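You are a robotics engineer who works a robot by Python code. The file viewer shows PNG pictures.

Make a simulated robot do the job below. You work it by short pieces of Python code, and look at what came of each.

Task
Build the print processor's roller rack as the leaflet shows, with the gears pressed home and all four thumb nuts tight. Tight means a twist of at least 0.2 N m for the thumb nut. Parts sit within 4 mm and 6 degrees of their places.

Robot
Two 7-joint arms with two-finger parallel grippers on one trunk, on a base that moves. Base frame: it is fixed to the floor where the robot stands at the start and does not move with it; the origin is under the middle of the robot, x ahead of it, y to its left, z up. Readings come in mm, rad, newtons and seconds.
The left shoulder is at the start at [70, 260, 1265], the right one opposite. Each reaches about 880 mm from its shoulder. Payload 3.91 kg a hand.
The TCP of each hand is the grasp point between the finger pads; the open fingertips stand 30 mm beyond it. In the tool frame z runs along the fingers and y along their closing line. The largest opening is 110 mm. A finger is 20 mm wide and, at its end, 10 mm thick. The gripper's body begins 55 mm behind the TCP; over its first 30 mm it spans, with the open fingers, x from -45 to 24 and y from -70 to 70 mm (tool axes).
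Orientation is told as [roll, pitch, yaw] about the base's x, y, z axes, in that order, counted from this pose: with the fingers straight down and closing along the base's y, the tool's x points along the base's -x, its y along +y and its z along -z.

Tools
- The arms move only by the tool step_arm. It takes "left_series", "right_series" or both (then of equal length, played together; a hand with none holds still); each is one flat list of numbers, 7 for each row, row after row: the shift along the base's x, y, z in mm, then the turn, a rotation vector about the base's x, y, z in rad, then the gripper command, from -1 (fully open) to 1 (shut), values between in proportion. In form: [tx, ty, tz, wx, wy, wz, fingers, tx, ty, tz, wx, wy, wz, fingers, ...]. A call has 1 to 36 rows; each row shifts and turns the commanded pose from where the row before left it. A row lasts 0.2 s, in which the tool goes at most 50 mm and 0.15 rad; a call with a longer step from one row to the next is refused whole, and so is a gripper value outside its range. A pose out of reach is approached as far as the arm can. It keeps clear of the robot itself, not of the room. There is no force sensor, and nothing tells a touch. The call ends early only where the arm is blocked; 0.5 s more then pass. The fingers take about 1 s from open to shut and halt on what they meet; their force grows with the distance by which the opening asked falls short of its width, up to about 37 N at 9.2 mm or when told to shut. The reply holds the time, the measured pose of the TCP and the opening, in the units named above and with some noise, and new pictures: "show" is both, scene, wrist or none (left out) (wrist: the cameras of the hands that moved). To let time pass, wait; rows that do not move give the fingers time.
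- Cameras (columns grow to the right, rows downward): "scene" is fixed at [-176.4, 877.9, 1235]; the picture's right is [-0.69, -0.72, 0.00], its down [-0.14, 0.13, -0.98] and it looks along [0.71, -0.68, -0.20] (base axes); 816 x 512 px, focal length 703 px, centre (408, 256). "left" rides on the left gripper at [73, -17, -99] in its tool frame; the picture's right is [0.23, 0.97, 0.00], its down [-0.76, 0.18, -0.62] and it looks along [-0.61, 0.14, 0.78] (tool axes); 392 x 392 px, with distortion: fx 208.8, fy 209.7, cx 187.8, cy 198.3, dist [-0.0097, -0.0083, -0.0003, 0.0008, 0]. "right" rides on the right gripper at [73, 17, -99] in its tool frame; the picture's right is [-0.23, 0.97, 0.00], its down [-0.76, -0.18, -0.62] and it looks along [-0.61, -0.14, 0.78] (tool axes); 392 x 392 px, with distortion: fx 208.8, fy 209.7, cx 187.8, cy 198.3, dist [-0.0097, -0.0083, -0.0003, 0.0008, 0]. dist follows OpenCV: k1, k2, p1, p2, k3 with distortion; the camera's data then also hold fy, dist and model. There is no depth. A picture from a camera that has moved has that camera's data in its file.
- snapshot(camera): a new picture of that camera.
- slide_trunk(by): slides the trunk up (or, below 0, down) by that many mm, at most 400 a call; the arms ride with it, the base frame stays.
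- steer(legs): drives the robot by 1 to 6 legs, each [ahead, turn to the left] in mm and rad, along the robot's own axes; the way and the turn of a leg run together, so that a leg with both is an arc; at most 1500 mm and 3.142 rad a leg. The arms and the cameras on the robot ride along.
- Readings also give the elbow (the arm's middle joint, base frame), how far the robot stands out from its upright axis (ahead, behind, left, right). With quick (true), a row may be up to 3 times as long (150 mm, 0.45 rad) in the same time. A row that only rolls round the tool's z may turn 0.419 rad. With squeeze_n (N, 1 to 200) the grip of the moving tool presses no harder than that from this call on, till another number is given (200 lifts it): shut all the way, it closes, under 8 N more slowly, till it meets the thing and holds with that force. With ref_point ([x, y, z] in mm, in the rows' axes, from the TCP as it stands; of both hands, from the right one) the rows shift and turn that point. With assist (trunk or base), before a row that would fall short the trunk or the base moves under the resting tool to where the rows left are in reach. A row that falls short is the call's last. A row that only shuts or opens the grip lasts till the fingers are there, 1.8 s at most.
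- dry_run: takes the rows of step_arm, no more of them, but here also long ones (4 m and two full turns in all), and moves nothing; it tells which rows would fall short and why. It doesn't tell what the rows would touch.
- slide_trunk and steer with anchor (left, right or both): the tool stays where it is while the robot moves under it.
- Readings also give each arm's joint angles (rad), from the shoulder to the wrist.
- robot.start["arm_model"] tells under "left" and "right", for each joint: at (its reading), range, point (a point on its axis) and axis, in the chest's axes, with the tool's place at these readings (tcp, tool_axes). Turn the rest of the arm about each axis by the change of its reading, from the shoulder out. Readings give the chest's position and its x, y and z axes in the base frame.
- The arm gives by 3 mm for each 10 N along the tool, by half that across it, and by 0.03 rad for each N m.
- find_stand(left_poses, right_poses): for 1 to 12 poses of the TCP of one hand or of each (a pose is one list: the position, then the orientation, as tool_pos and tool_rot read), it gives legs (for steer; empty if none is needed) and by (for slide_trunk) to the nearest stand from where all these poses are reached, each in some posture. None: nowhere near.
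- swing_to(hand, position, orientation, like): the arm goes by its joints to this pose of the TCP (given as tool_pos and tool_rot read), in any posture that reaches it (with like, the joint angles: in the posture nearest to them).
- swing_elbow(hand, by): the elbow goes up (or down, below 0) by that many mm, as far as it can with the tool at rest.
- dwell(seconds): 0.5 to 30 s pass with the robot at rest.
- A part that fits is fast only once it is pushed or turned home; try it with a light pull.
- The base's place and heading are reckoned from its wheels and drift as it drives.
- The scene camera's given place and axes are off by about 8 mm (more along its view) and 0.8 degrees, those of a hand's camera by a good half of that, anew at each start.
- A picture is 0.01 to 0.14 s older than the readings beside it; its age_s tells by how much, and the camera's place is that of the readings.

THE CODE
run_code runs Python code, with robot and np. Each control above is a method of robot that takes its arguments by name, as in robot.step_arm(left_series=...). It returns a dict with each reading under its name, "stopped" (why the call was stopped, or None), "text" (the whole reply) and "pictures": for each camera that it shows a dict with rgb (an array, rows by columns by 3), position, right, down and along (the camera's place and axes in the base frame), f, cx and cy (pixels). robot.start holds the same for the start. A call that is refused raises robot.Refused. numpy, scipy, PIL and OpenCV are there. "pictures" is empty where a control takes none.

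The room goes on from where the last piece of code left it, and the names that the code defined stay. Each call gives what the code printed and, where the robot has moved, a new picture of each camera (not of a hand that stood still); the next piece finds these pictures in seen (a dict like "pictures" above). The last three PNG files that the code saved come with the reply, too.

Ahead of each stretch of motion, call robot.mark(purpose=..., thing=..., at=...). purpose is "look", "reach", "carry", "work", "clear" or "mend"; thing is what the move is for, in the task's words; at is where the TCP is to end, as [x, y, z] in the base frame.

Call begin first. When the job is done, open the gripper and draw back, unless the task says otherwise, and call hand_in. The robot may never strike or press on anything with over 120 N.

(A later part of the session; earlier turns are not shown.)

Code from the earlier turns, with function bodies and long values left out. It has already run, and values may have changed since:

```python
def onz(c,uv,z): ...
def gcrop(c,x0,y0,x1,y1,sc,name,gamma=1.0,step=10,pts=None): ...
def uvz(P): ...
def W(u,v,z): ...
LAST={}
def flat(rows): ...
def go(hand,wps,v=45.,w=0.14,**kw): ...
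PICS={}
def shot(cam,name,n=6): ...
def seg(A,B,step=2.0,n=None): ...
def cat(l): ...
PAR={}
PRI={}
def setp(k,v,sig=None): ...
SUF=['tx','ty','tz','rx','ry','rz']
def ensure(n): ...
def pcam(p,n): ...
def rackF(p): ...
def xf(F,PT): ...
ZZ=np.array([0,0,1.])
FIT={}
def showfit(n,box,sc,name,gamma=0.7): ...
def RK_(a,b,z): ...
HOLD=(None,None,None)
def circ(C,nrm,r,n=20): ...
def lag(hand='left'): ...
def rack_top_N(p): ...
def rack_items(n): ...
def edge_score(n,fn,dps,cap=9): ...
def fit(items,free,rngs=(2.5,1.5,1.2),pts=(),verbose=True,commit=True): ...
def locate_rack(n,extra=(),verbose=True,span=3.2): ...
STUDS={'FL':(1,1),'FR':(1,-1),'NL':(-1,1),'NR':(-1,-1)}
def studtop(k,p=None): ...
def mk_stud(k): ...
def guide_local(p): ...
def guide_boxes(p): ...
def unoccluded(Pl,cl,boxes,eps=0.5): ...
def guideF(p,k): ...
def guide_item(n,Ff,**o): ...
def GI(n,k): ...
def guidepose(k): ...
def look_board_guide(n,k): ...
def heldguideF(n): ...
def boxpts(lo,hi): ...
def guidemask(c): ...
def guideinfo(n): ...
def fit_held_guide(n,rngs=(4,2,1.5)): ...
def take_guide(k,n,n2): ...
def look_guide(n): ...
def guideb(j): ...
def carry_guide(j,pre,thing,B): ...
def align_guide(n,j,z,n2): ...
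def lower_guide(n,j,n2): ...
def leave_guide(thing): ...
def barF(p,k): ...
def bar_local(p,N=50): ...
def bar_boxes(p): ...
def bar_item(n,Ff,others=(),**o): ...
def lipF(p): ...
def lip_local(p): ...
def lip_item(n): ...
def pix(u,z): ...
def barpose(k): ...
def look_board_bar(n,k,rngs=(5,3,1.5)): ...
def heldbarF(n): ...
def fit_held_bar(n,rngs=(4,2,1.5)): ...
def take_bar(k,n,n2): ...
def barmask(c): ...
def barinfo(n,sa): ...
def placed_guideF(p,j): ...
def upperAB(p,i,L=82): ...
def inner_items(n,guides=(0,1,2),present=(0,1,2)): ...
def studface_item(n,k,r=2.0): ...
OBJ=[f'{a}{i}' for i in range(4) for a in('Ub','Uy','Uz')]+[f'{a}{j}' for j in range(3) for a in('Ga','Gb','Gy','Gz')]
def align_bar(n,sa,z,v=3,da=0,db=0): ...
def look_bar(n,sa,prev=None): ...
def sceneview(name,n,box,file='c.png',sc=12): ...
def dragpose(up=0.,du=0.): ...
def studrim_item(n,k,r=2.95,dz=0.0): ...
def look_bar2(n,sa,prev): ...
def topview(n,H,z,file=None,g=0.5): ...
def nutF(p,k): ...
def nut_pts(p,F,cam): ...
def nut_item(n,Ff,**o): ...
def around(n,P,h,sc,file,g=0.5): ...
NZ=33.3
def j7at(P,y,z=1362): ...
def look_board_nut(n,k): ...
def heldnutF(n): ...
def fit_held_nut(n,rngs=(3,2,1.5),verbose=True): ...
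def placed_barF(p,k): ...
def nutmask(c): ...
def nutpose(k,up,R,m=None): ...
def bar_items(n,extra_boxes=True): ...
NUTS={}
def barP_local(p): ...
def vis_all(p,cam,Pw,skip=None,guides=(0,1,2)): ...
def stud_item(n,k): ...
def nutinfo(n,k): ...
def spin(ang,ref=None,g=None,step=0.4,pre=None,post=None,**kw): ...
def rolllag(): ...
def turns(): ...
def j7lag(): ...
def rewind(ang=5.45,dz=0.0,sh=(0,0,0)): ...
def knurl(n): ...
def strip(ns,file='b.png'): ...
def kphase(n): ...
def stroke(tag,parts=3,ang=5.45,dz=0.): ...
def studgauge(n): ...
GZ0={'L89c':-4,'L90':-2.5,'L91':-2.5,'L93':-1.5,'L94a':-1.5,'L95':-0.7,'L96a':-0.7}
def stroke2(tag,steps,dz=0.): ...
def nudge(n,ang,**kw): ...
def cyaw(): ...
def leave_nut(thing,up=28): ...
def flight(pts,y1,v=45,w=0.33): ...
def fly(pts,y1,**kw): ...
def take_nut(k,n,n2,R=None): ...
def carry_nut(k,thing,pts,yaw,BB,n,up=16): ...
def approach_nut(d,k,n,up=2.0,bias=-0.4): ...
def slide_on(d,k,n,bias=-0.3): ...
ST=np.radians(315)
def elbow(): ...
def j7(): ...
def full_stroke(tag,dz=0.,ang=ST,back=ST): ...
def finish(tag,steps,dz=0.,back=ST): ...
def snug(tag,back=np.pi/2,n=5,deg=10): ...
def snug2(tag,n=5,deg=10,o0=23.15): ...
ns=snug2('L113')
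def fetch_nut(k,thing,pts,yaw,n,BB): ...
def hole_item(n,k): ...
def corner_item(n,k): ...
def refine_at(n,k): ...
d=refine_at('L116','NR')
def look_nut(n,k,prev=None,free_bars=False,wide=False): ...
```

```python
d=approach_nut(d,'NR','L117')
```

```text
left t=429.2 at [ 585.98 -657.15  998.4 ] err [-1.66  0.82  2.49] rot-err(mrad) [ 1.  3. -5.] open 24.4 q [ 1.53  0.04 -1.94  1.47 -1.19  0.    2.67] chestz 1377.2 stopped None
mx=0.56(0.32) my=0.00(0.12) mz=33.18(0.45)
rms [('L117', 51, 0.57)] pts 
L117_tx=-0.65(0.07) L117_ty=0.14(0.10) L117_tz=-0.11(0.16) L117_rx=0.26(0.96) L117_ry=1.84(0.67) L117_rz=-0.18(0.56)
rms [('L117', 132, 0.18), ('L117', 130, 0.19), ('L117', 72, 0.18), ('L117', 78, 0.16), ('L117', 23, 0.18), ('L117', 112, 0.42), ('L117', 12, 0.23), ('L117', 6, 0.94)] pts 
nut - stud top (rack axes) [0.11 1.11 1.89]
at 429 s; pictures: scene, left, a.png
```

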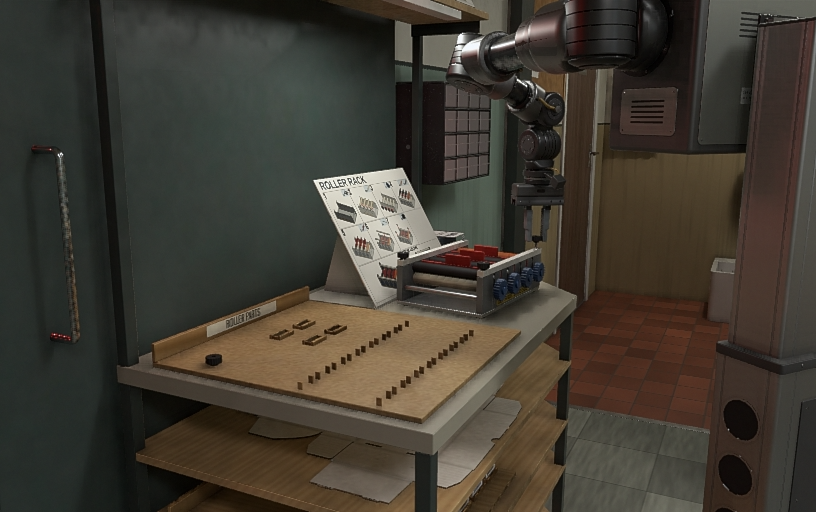

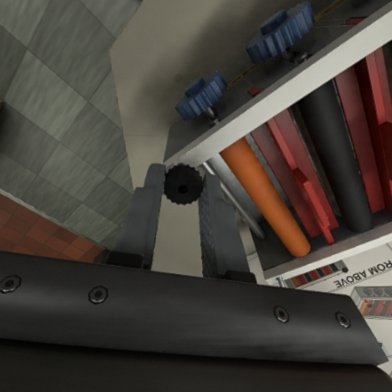

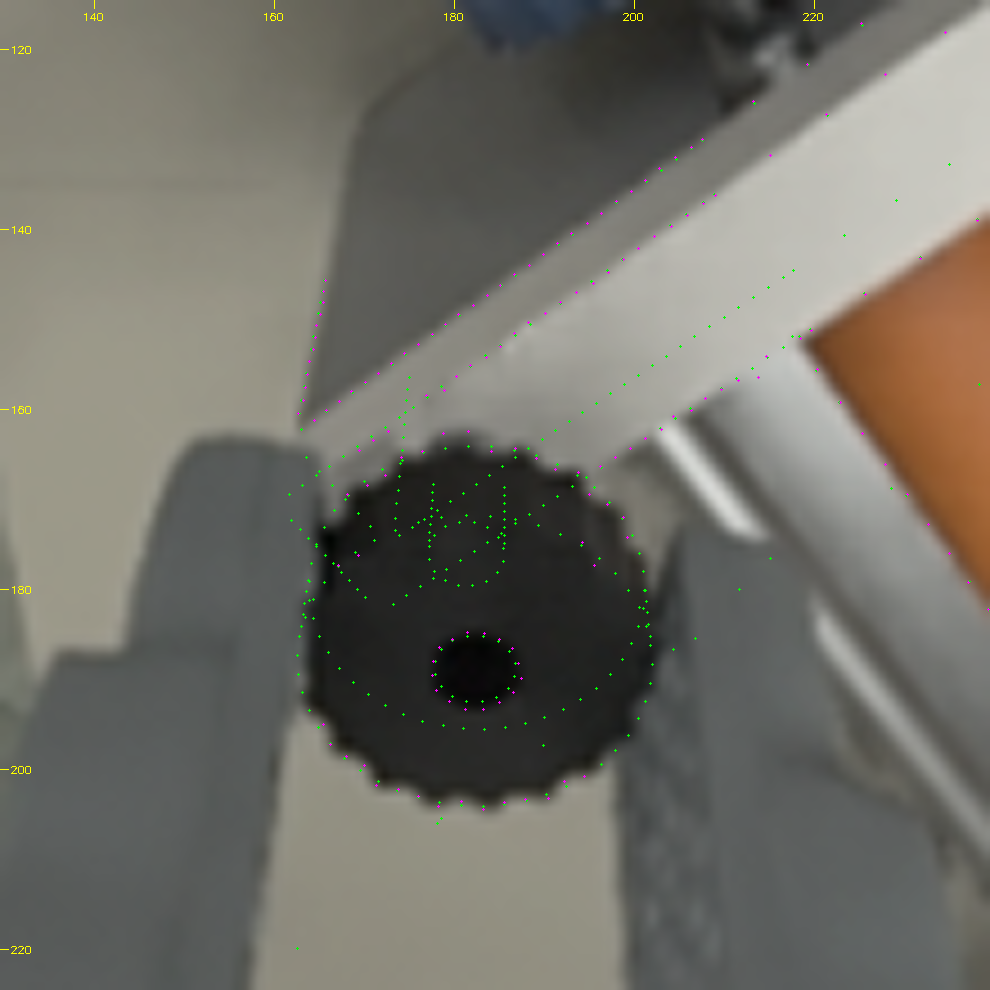

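```python
d=slide_on(d,'NR','L118')
```

```text
lag [-1.73  0.64  2.49] [-0.53  0.12  1.18]
mx=0.52(0.30) my=-0.06(0.12) mz=33.19(0.44)
rms [('L118a', 52, 0.55)] pts 
L118a_tx=-1.03(0.07) L118a_ty=0.86(0.10) L118a_tz=0.25(0.17) L118a_rx=0.41(0.99) L118a_ry=1.39(0.71) L118a_rz=-0.41(0.57)
rms [('L118a', 122, 0.16), ('L118a', 119, 0.23), ('L118a', 68, 0.33), ('L118a', 78, 0.15), ('L118a', 15, 0.3), ('L118a', 112, 0.46), ('L118a', 10, 0.29)] pts 
nut - stud top (rack axes) [ 0.69  0.28 -4.65]
left t=431.2 at [ 586.47 -659.03  986.6 ] err [-1.11  0.28  4.58] rot-err(mrad) [ 0.  5. -3.] open 24.4 q [ 1.51  0.04 -1.95  1.44 -1.18 -0.01  2.65] chestz 1376.8 stopped None
lag [-1.14  0.17  4.58]
mx=0.41(0.30) my=-0.02(0.13) mz=33.27(0.45)
rms [('L118b', 53, 0.64)] pts 
L118b_tx=-0.97(0.08) L118b_ty=0.36(0.09) L118b_tz=-0.41(0.18) L118b_rx=0.58(1.02) L118b_ry=1.15(0.76) L118b_rz=-1.20(0.59)
rms [('L118b', 111, 0.15), ('L118b', 102, 0.18), ('L118b', 67, 0.38), ('L118b', 77, 0.17), ('L118b', 7, 0.44), ('L118b', 112, 0.5), ('L118b', 8, 0.44)] pts 
nut - stud top (rack axes) [ 0.29 -0.14 -9.89]
gauge -3.62
at 431 s; pictures: scene, left, a.png
```

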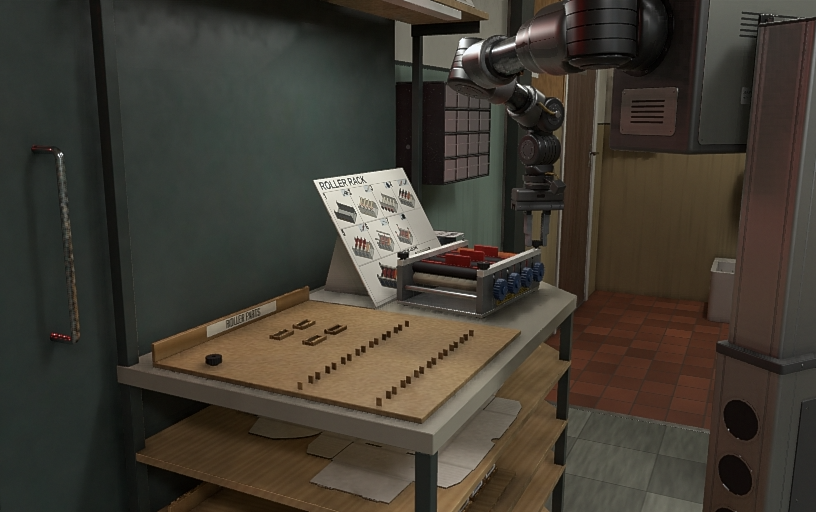

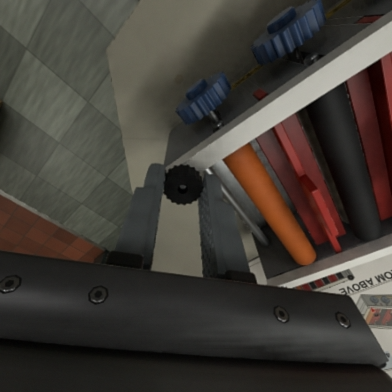

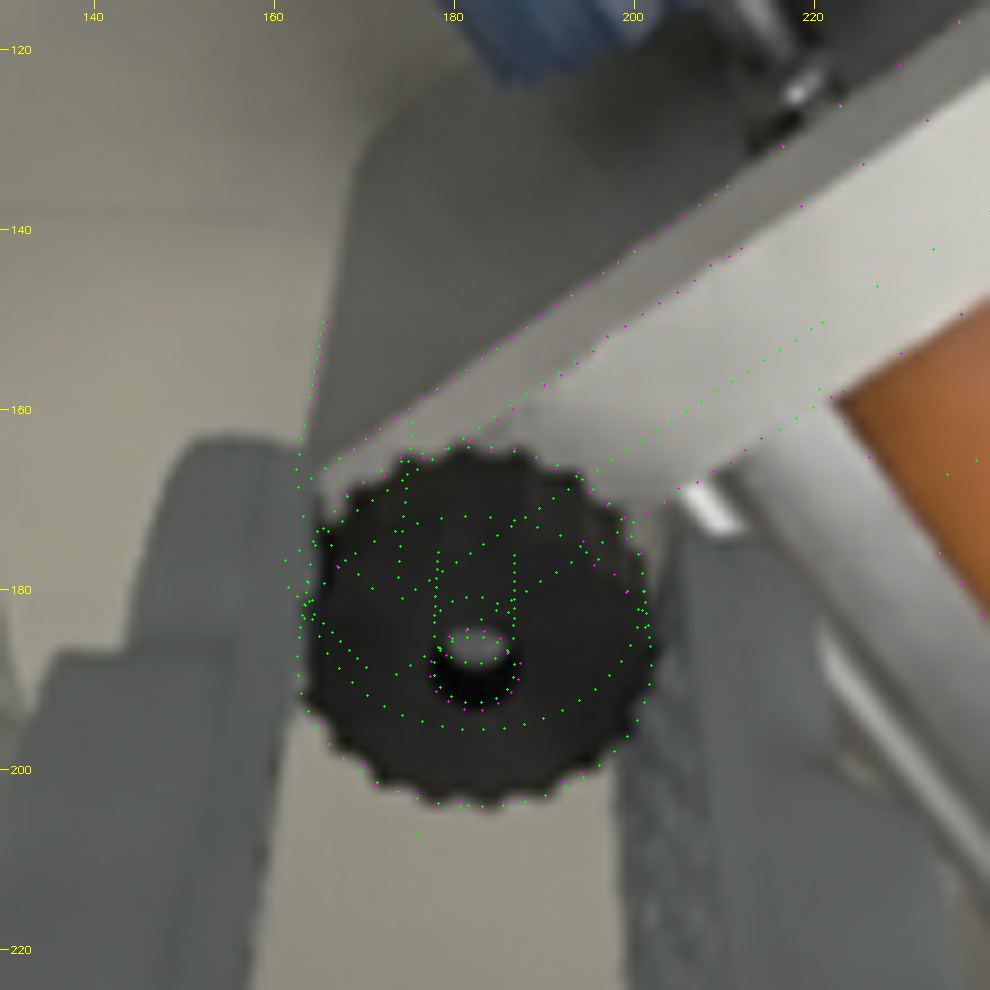

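```python
robot.mark(purpose='work',thing='third thumb nut (screw it down)',at=list(RK_(-94.8,-134.7,12.35+33.3)))
NUTS['NR']=3
txt=robot.dry_run(left_series=flat([[0,0,0,0,0,-ST/14,1.0]]*14))['text']; print(txt); assert 'every row' in txt
spin(-ST,step=0.415); print(lag(),rolllag(),turns(),elbow())
d=look_nut('L119','NR'); GZ0['L119']=-2.6; print('gauge',studgauge('L119'),kphase('L118b'),kphase('L119'))
assert d[2]<-10.3
ns=[]
for i in range(3):
    tag=f'L{120+i}'; s=full_stroke(tag,dz=1.0 if i==0 else 0); ns+=[tag+'a',tag+'b']
    if s and i==2: break
d=look_nut('L123','NR'); strip(ns)
```

```text
every row is in reach
left t=434.5 at [ 585.78 -658.88  986.7 ] err [-1.81  0.43  4.68] rot-err(mrad) [ -2.  -3. -10.] open 24.4 q [ 1.71 -0.07 -2.32  1.52 -0.81  0.17 -2.65] chestz 1371.6 stopped None
[-1.84  0.24  4.68] -10.081124279768806 ["left joints allow a turn about the tool's z of: [0.349, -5.934]"] [ 641.  -482.  1404.8]
mx=0.33(0.30) my=0.09(0.12) mz=33.19(0.45)
rms [('L119', 57, 0.6)] pts 
L119_tx=-1.28(0.13) L119_ty=0.69(0.10) L119_tz=0.43(0.21) L119_rx=0.48(0.91) L119_ry=-2.30(1.24) L119_rz=6.01(0.85)
rms [('L119', 119, 0.28), ('L119', 16, 0.37), ('L119', 33, 0.39), ('L119', 46, 0.19), ('L119', 18, 1.3), ('L119', 44, 0.61), ('L119', 43, 0.66), ('L119', 25, 0.48), ('L119', 12, 0.06)] pts 
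nut - stud top (rack axes) [-0.27  0.16 -9.69]
gauge -2.98 ((407, -3.2), (313, -8.0)) ((343, -1.4), (415, -7.8))
Traceback (most recent call last):
  File "code152", line 6, in <module>
    assert d[2]<-10.3
           ^^^^^^^^^^
AssertionError
at 435 s; pictures: scene, left, a.png
```

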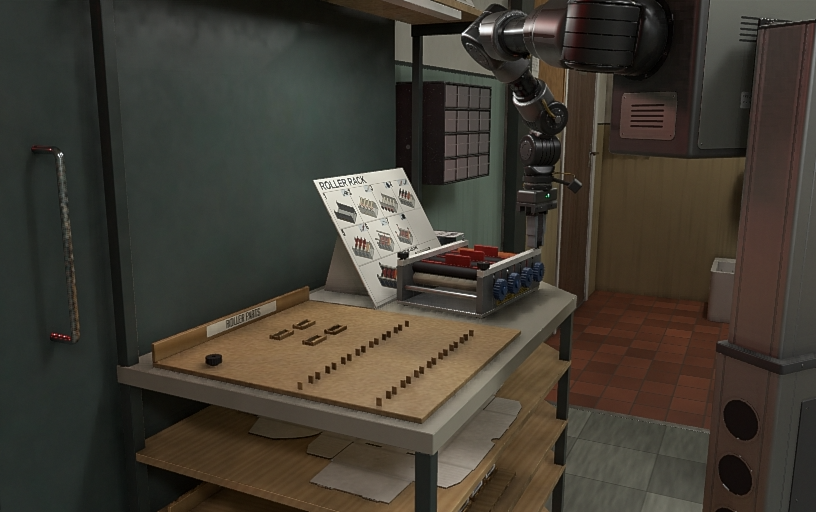

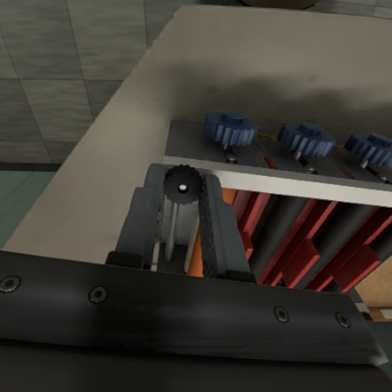

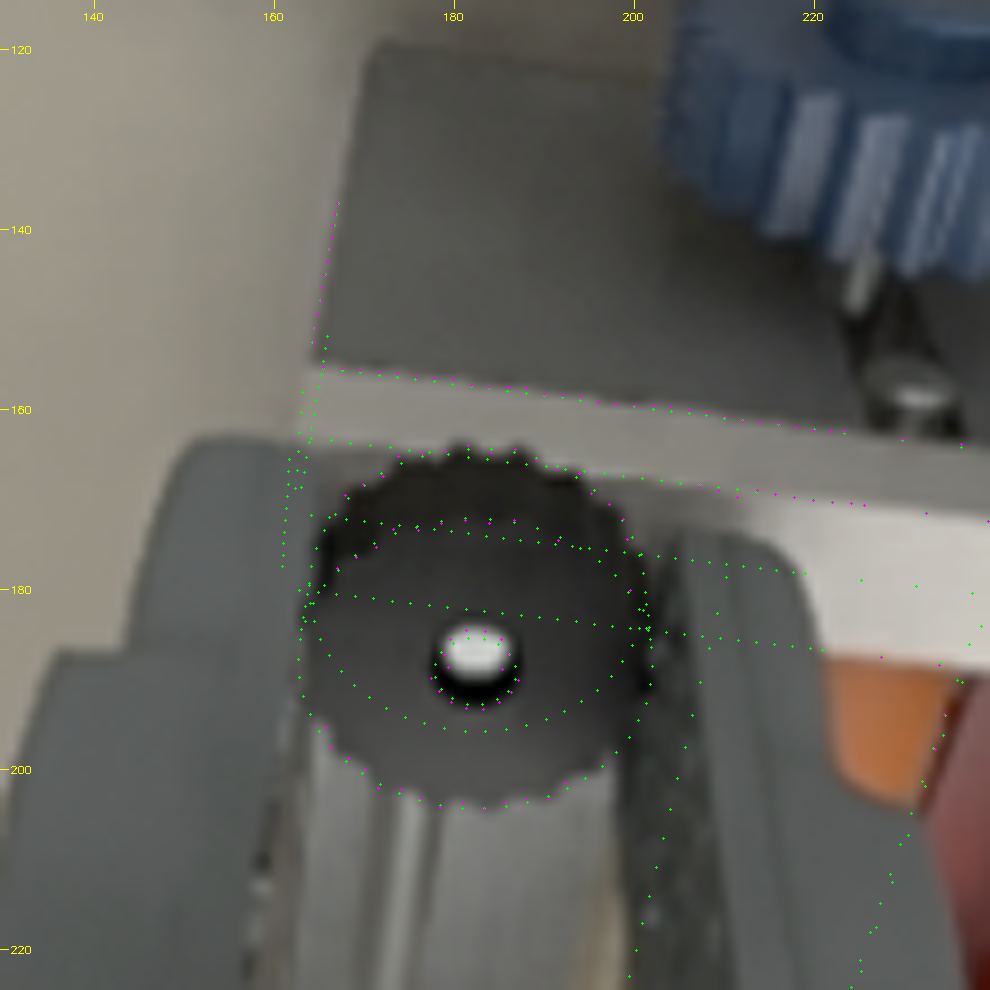

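```python
def full_stroke(tag,dz=0.,ang=ST,back=ST,g0=None):
    rewind(back,dz=dz); shot('left',tag+'a'); o0=LAST['r']['left_opening']; k0=kphase(tag+'a')[1][1]
    spin(-ang,step=0.415); shot('left',tag+'b'); o1=LAST['r']['left_opening']; dk=(kphase(tag+'b')[1][1]-k0+10)%20-10
    GZ0[tag+'b']=g0; ensure(tag+'b'); g=studgauge(tag+'b')
    print('  opening',o0,o1,'knurl slip',round(dk,1),'roll lag',round(rolllag(),1),'elbow',elbow(),'gauge',g)
    e=elbow(); assert np.hypot(830-e[0],1470-e[2])>100
    return g
ns=[]; g=-2.98
for i in range(3):
    tag=f'L{120+i}'; g1=full_stroke(tag,dz=1.0 if i==0 else 0,g0=g+0.85); ns+=[tag+'a',tag+'b']
    if g1<g+0.3: print('no progress?'); break
    g=g1
strip(ns)
```

```text
left t=439.4 at [ 587.68 -659.79  984.6 ] err [ 0.1  -0.48  1.58] rot-err(mrad) [ 1. -2. -1.] open 24.8 q [ 1.46  0.05 -1.84  1.42 -1.29 -0.08  2.62] chestz 1372.8 stopped None
left t=442.8 at [ 588.22 -657.43  984.6 ] err [0.64 1.88 1.58] rot-err(mrad) [  1.  -2. -10.] open 24.8 q [ 1.71 -0.07 -2.31  1.52 -0.83  0.17 -2.65] chestz 1366.9 stopped None
  opening 24.8 24.8 knurl slip -0.2 roll lag -10.1 elbow [ 639.48 -483.26 1399.9 ] gauge -1.91
left t=447.5 at [ 586.59 -658.11  983.5 ] err [-0.99  1.2   0.48] rot-err(mrad) [ 4.  0. -1.] open 25.1 q [ 1.47  0.06 -1.84  1.44 -1.29 -0.06  2.63] chestz 1363.9 stopped None
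left t=450.7 at [ 586.8 -658.4  983.5] err [-0.78  0.91  0.48] rot-err(mrad) [ 2.  1. -4.] open 25.1 q [ 1.73 -0.08 -2.35  1.53 -0.79  0.18 -2.63] chestz 1368.2 stopped None
  opening 25.1 25.1 knurl slip 0.3 roll lag -4.1 elbow [ 638.76 -484.06 1406.  ] gauge -1.21
left t=455.4 at [ 586.42 -658.58  983.8 ] err [-1.16  0.73  0.78] rot-err(mrad) [ 5. -0.  0.] open 25.0 q [ 1.47  0.06 -1.85  1.44 -1.28 -0.06  2.63] chestz 1367.8 stopped None
left t=458.7 at [ 586.3  -657.16  982.7 ] err [-1.28  2.15 -0.32] rot-err(mrad) [ 2.  4. -4.] open 25.0 q [ 1.73 -0.07 -2.31  1.54 -0.83  0.18 -2.64] chestz 1359.6 stopped None
  opening 25.0 25.0 knurl slip 0.4 roll lag -4.1 elbow [ 641.16 -480.68 1398.9 ] gauge -0.31
at 459 s; pictures: scene, b.png
```

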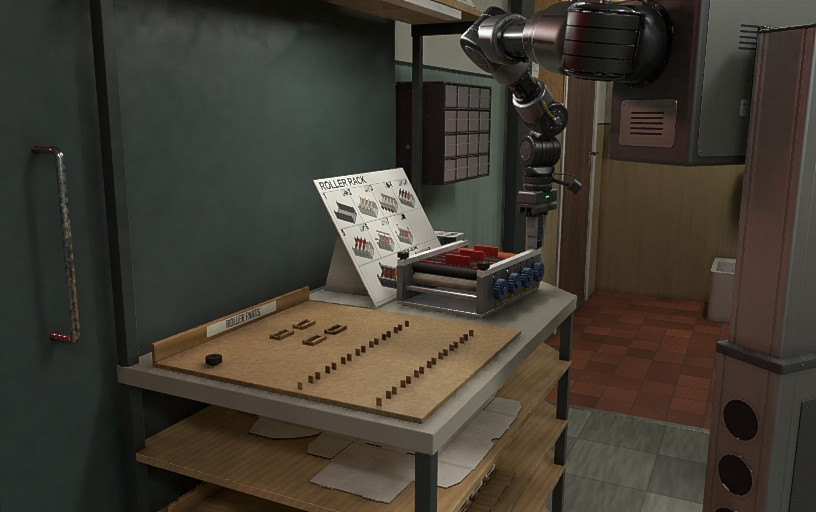

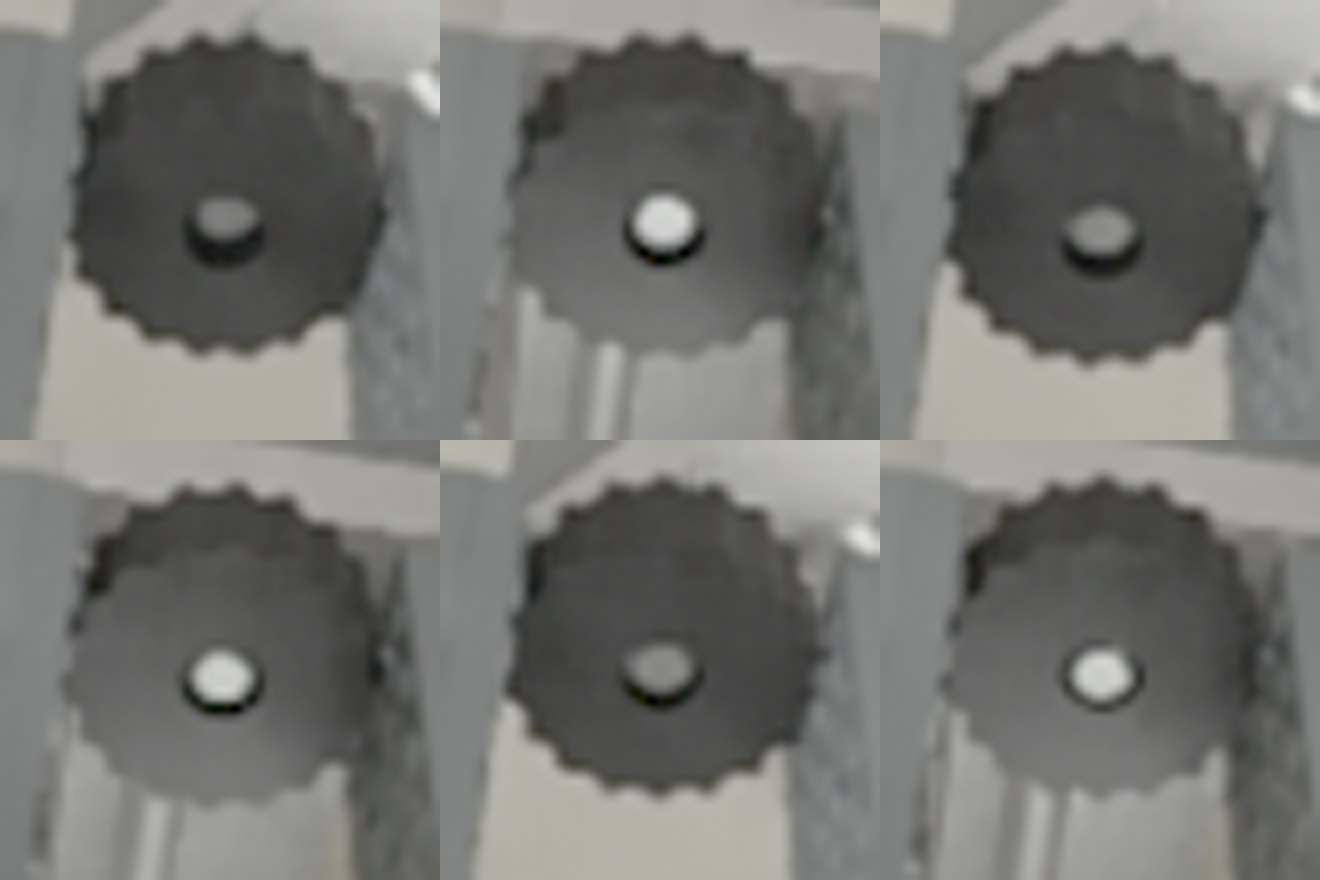

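```python
done=finish('L124',[232.5,30,30],back=np.radians(292.5)); print(done,turns())
```

```text
left t=463.2 at [ 586.78 -658.18  985.  ] err [-0.81  1.13  1.98] rot-err(mrad) [-1.  1. -4.] open 23.2 q [ 1.53  0.05 -1.9   1.48 -1.23 -0.01  2.28] chestz 1356.1 stopped None
left t=465.8 at [ 586.58 -657.26  984.5 ] err [-1.    2.05  1.48] rot-err(mrad) [ 3. -4.  7.] open 23.2 q [ 1.72 -0.04 -2.25  1.54 -0.9   0.17 -1.6 ] chestz 1352.5 stopped None
  turned 232.5 roll lag 6.7 opening 23.2 23.2 knurl ((104, 0.5), (298, -3.9)) slip 1.0 elbow z 1390.1
left t=467.2 at [ 586.79 -657.55  984.4 ] err [-0.79  1.76  1.38] rot-err(mrad) [ 2. -0.  8.] open 23.2 q [ 1.71 -0.05 -2.25  1.54 -0.89  0.17 -2.13] chestz 1355.6 stopped None
  turned 30 roll lag 8.3 opening 23.2 23.2 knurl ((56, 2.1), (381, -3.8)) slip 0.1 elbow z 1390.3
left t=468.6 at [ 586.88 -657.9   984.4 ] err [-0.7   1.41  1.38] rot-err(mrad) [ 3.  0. 11.] open 23.2 q [ 1.74 -0.06 -2.28  1.55 -0.86  0.18 -2.63] chestz 1350.5 stopped None
  turned 30 roll lag 10.9 opening 23.2 23.2 knurl ((324, -4.8), (357, -4.1)) slip -0.3 elbow z 1395.3
False ["left joints allow a turn about the tool's z of: [0.524, -5.934]"]
at 469 s; pictures: scene, b.png
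```

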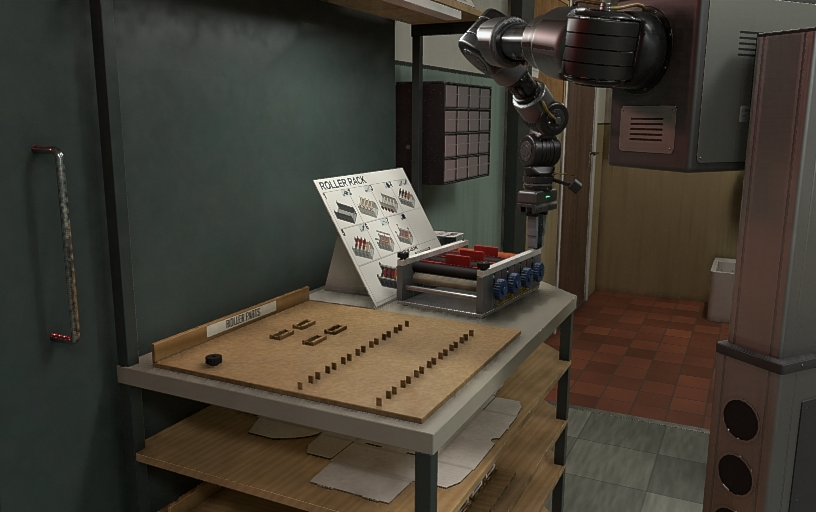

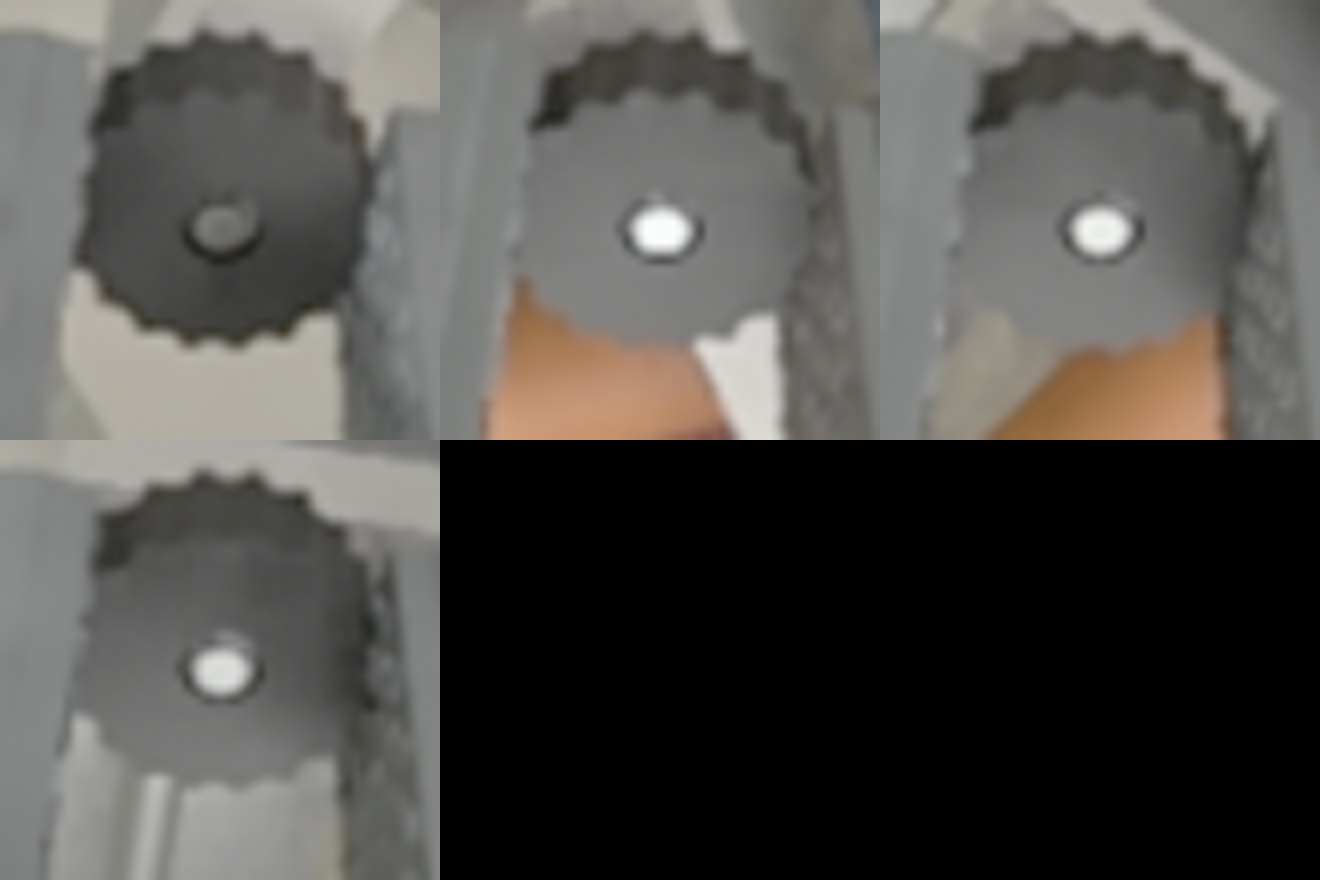

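```python
def tighten(tag,back=135,first=30,deg=15,n=7):
    rewind(np.radians(back)); ns=[tag+'a']; shot('left',ns[0]); omin=LAST['r']['left_opening']; ok=False
    for i in range(n):
        spin(-np.radians(first if i==0 else deg),step=0.09); ns.append(tag+'bcdefghijk'[i]); shot('left',ns[-1],8); o=LAST['r']['left_opening']; omin=min(omin,o)
        print('  roll lag',round(rolllag(),1),'opening',o,'knurl',kphase(ns[-1]))
        if omin<23.65 and o>24.15: ok=True; break
        if j7()<-2.6: break
    strip(ns); return ok
print(tighten('L125'))
```

```text
left t=471.7 at [ 588.01 -658.31  986.2 ] err [0.42 1.   3.18] rot-err(mrad) [ 2. -1. -1.] open 23.2 q [ 1.52  0.05 -1.89  1.46 -1.25 -0.02 -0.48] chestz 1357.7 stopped None
left t=473.2 at [ 586.78 -659.04  985.  ] err [-0.8   0.27  1.98] rot-err(mrad) [ 2.  4. 19.] open 23.2 q [ 1.55  0.04 -1.96  1.47 -1.18  0.03 -0.96] chestz 1358.8 stopped None
  roll lag 19.3 opening 23.2 knurl ((389, 5.6), (71, 9.7))
left t=474.2 at [ 586.37 -658.99  984.9 ] err [-1.21  0.32  1.88] rot-err(mrad) [ 2.  3. 13.] open 23.2 q [ 1.58  0.03 -2.    1.48 -1.14  0.05 -1.2 ] chestz 1358.3 stopped None
  roll lag 13.1 opening 23.2 knurl ((462, 5.7), (29, 2.7))
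left t=475.3 at [ 585.19 -658.46  986.1 ] err [-2.39  0.85  3.08] rot-err(mrad) [ 0.  5. 13.] open 23.3 q [ 1.6   0.02 -2.04  1.49 -1.1   0.07 -1.45] chestz 1356.8 stopped None
  roll lag 12.9 opening 23.3 knurl ((218, 6.8), (23, 8.8))
left t=476.2 at [ 586.13 -658.48  984.2 ] err [-1.45  0.83  1.18] rot-err(mrad) [ 3.  4. 16.] open 24.5 q [ 1.62  0.01 -2.08  1.5  -1.07  0.09 -1.69] chestz 1356.8 stopped None
  roll lag 15.7 opening 24.5 knurl ((151, -2.9), (371, -3.6))
True
at 476 s; pictures: scene, left, b.png
```

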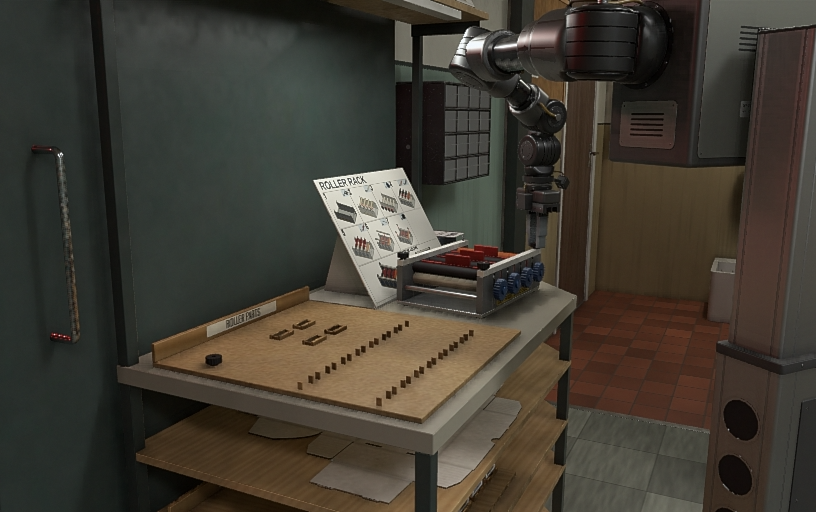

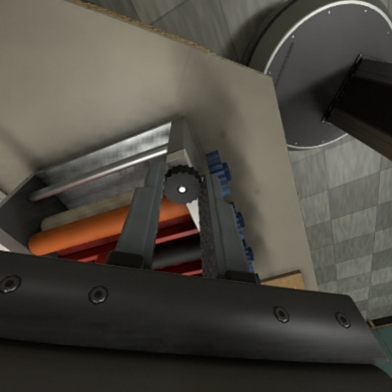

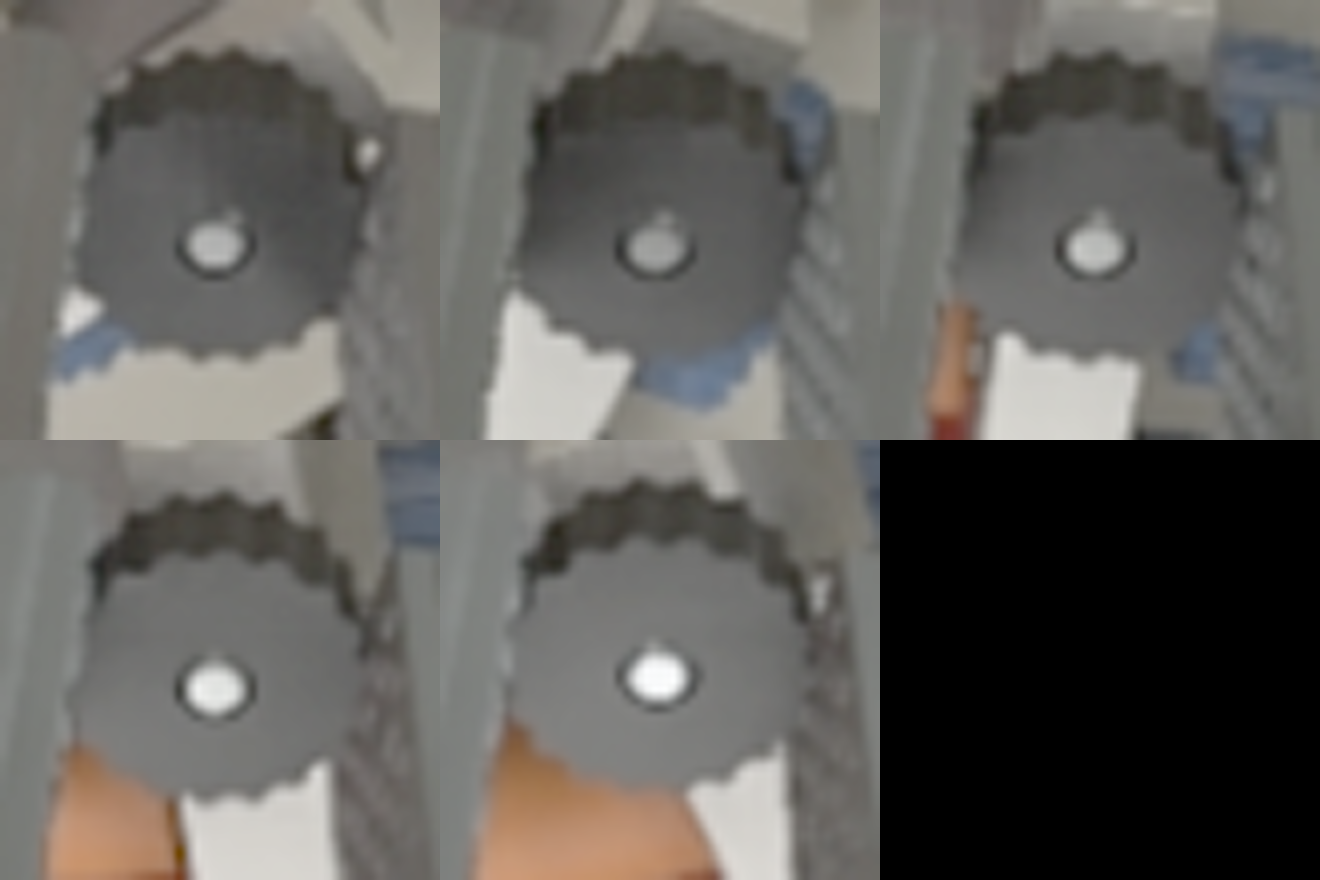

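```python
NUTS['NR']=0
S=shot('scene','S19',6); gcrop(S,80,280,280,420,6,'a.png',0.5,20)
cam=pcam(PAR,'S19')
for uv in[(120,368),(137,362),(117,380),(433,437),(152,365)]: print(uv,uvz(onz(cam,np.array(uv,float),850)))
print(cyaw())
```

```text
(120, 368) [1025.56  147.1   850.  ]
(137, 362) [1023.37  114.56  850.  ]
(117, 380) [987.65 186.38 850.  ]
(433, 437) [476.96 145.79 850.  ]
(152, 365) [990.71 113.86 850.  ]
-310.99999999999994
at 476 s; pictures: a.png
```

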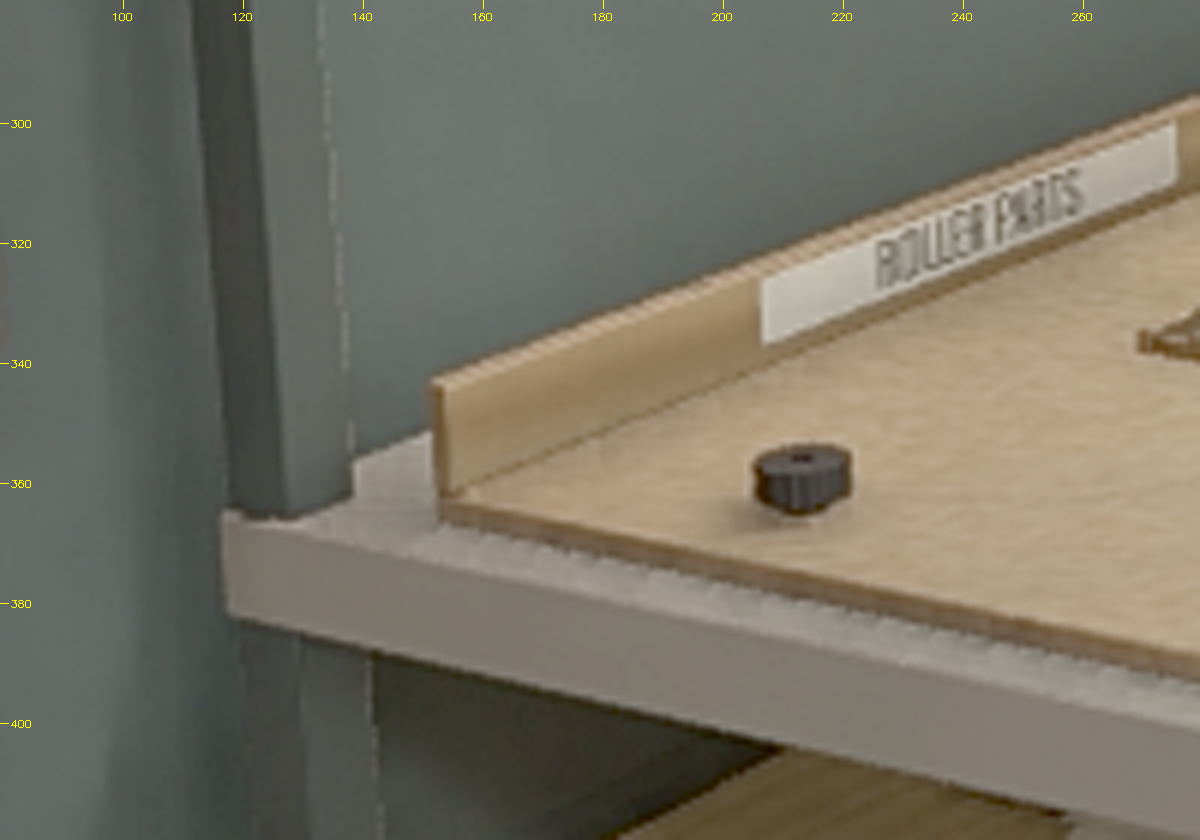

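```python
leave_nut('third thumb nut')
fetch_nut('NC','fourth thumb nut',[W(660,-440,1014),W(745,-270,1010),W(872,40,972)],-215,'L126',W(-1.0,0.3,2.0))
```

```text
20 every row is in reach
left t=483.5 at [891.26  83.08 911.5 ] err [1.48 0.28 1.9 ] rot-err(mrad) [ 1. -2. -7.] open 37.9 q [ 1.2   1.28 -2.17  0.72 -0.74  0.57 -1.8 ] chestz 1355.9 stopped None
NCu=888.79(0.08) NCv=85.14(0.08)
rms [('L126', 95, 0.42)] pts 
tool-target [ 2.63 -1.97 18.95]
at 483 s; pictures: scene, left, a.png
```

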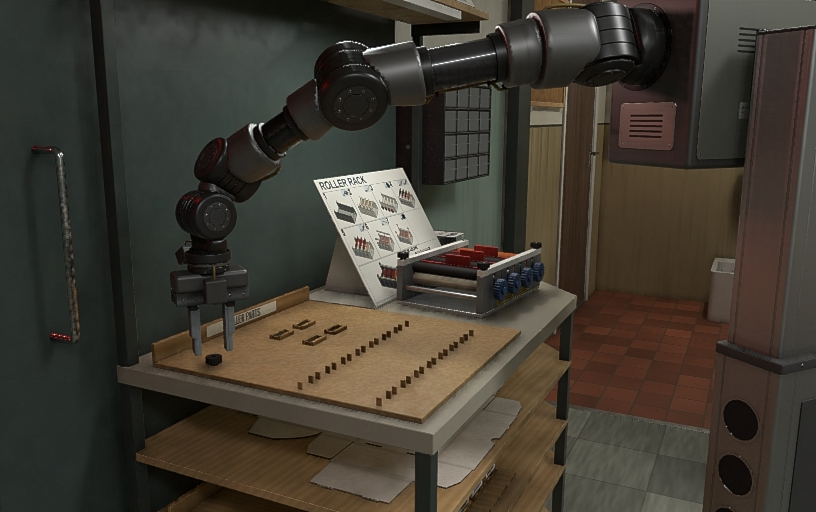

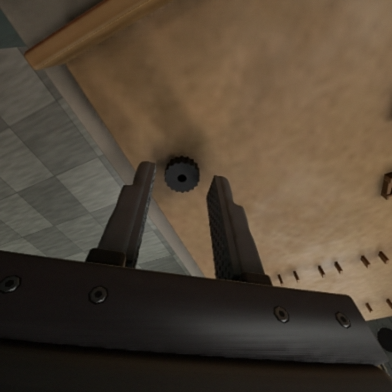

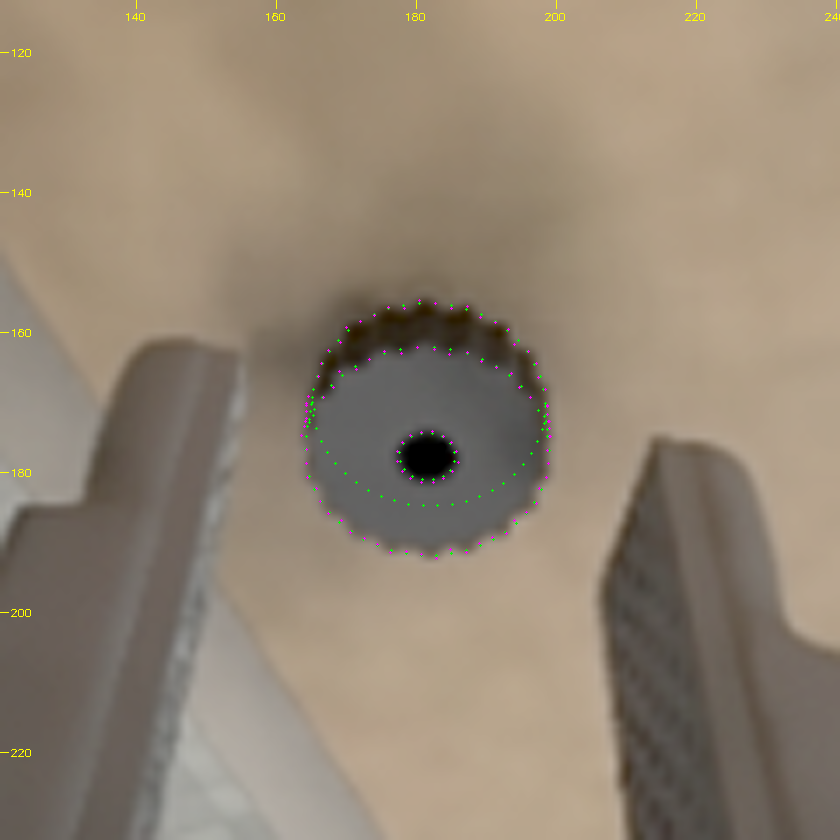

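```python
take_nut('NC','L126','L127')
assert abs(PAR['mx'])<4 and 22<LAST['r']['left_opening']<26
d=carry_nut('FR','fourth thumb nut',[W(865,35,965),W(780,-320,1022),W(768,-630,1026)],-20,W(-1.2,0.3,2.0),'L128')
d=refine_at('L128','FR'); print(elbow())
```

```text
left t=485.7 at [889.27  85.19 891.7 ] err [0.88 1.88 0.3 ] rot-err(mrad) [ 1.  1. -7.] open 24.4 q [ 1.11  1.25 -2.16  0.68 -0.68  0.6  -1.76] chestz 1355.9 stopped None
grip offset [ 0.63  0.14 -0.85]
expected [-0.14 -0.83 33.23]
mx=-0.35(0.29) my=-0.03(0.12) mz=33.38(0.44)
rms [('L127', 61, 0.56)] pts 
24 every row is in reach
left t=492.7 at [ 773.82 -676.99 1014.2 ] err [-0.68  0.14  3.59] rot-err(mrad) [-1.  4. -7.] open 24.4 q [ 1.5  -0.07 -2.03  0.49 -1.28  0.36  2.5 ] chestz 1367.9 stopped None
["left joints allow a turn about the tool's z of: [5.934, -0.698]"]
mx=-0.17(0.31) my=0.06(0.13) mz=33.39(0.45)
rms [('L128', 48, 0.48)] pts 
L128_tx=-1.01(0.17) L128_ty=0.68(0.13) L128_tz=-1.05(0.23) L128_rx=-1.47(1.18) L128_ry=-0.61(1.35) L128_rz=-1.09(0.96) PNa=-0.27(0.25) PNb=-0.19(0.25) PNy=0.00(2.50) PFa=0.45(0.14) PFb=-0.82(0.17) PFy=-1.08(1.28)
rms [('L128', 164, 0.23), ('L128', 11, 0.4), ('L128', 29, 0.25), ('L128', 40, 0.64), ('L128', 27, 0.27), ('L128', 56, 0.36), ('L128', 12, 0.42), ('L128', 9, 1.14)] pts 
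nut - stud top (rack axes) [-0.74  0.48 16.97]
PNa=-0.27(0.25) PNb=-0.19(0.25) PNy=0.00(2.50) PFa=0.36(0.22) PFb=-1.13(0.13) PFy=-0.69(1.35) ceFR=-0.06(0.16) Ub0=0.43(0.60) Uy0=-1.93(3.00) Uz0=-7.95(0.50) Ub1=0.48(0.42) Uy1=-1.67(2.87) Uz1=-8.95(0.43) Ub2=0.08(0.33) Uy2=-0.38(2.42) Uz2=-8.40(0.44) Ub3=-0.03(0.17) Uy3=0.24(2.21) Uz3=-7.69(0.46) Ga0=0.86(0.60) Gb0=0.05(0.60) Gy0=0.14(3.00) Gz0=-17.30(0.50) Ga1=0.41(0.33) Gb1=0.16(0.40) Gy1=-1.30(2.76) Gz1=-17.59(0.42) Ga2=-1.24(0.27) Gb2=0.23(0.22) Gy2=-0.31(2.21) Gz2=-18.14(0.41)
rms [('L128', 164, 0.23), ('L128', 11, 0.09), ('L128', 28, 0.12), ('L128', 40, 0.29), ('L128', 27, 0.27), ('L128', 56, 0.24), ('L128', 9, 0.04), ('L128', 13, 0.41), ('L128', 12, 0.07)] pts 
nut - stud top (rack axes) [-0.85  0.   17.13]
[ 638.12 -486.7  1330.  ]
at 493 s; pictures: scene, left, b.png, a.png
```

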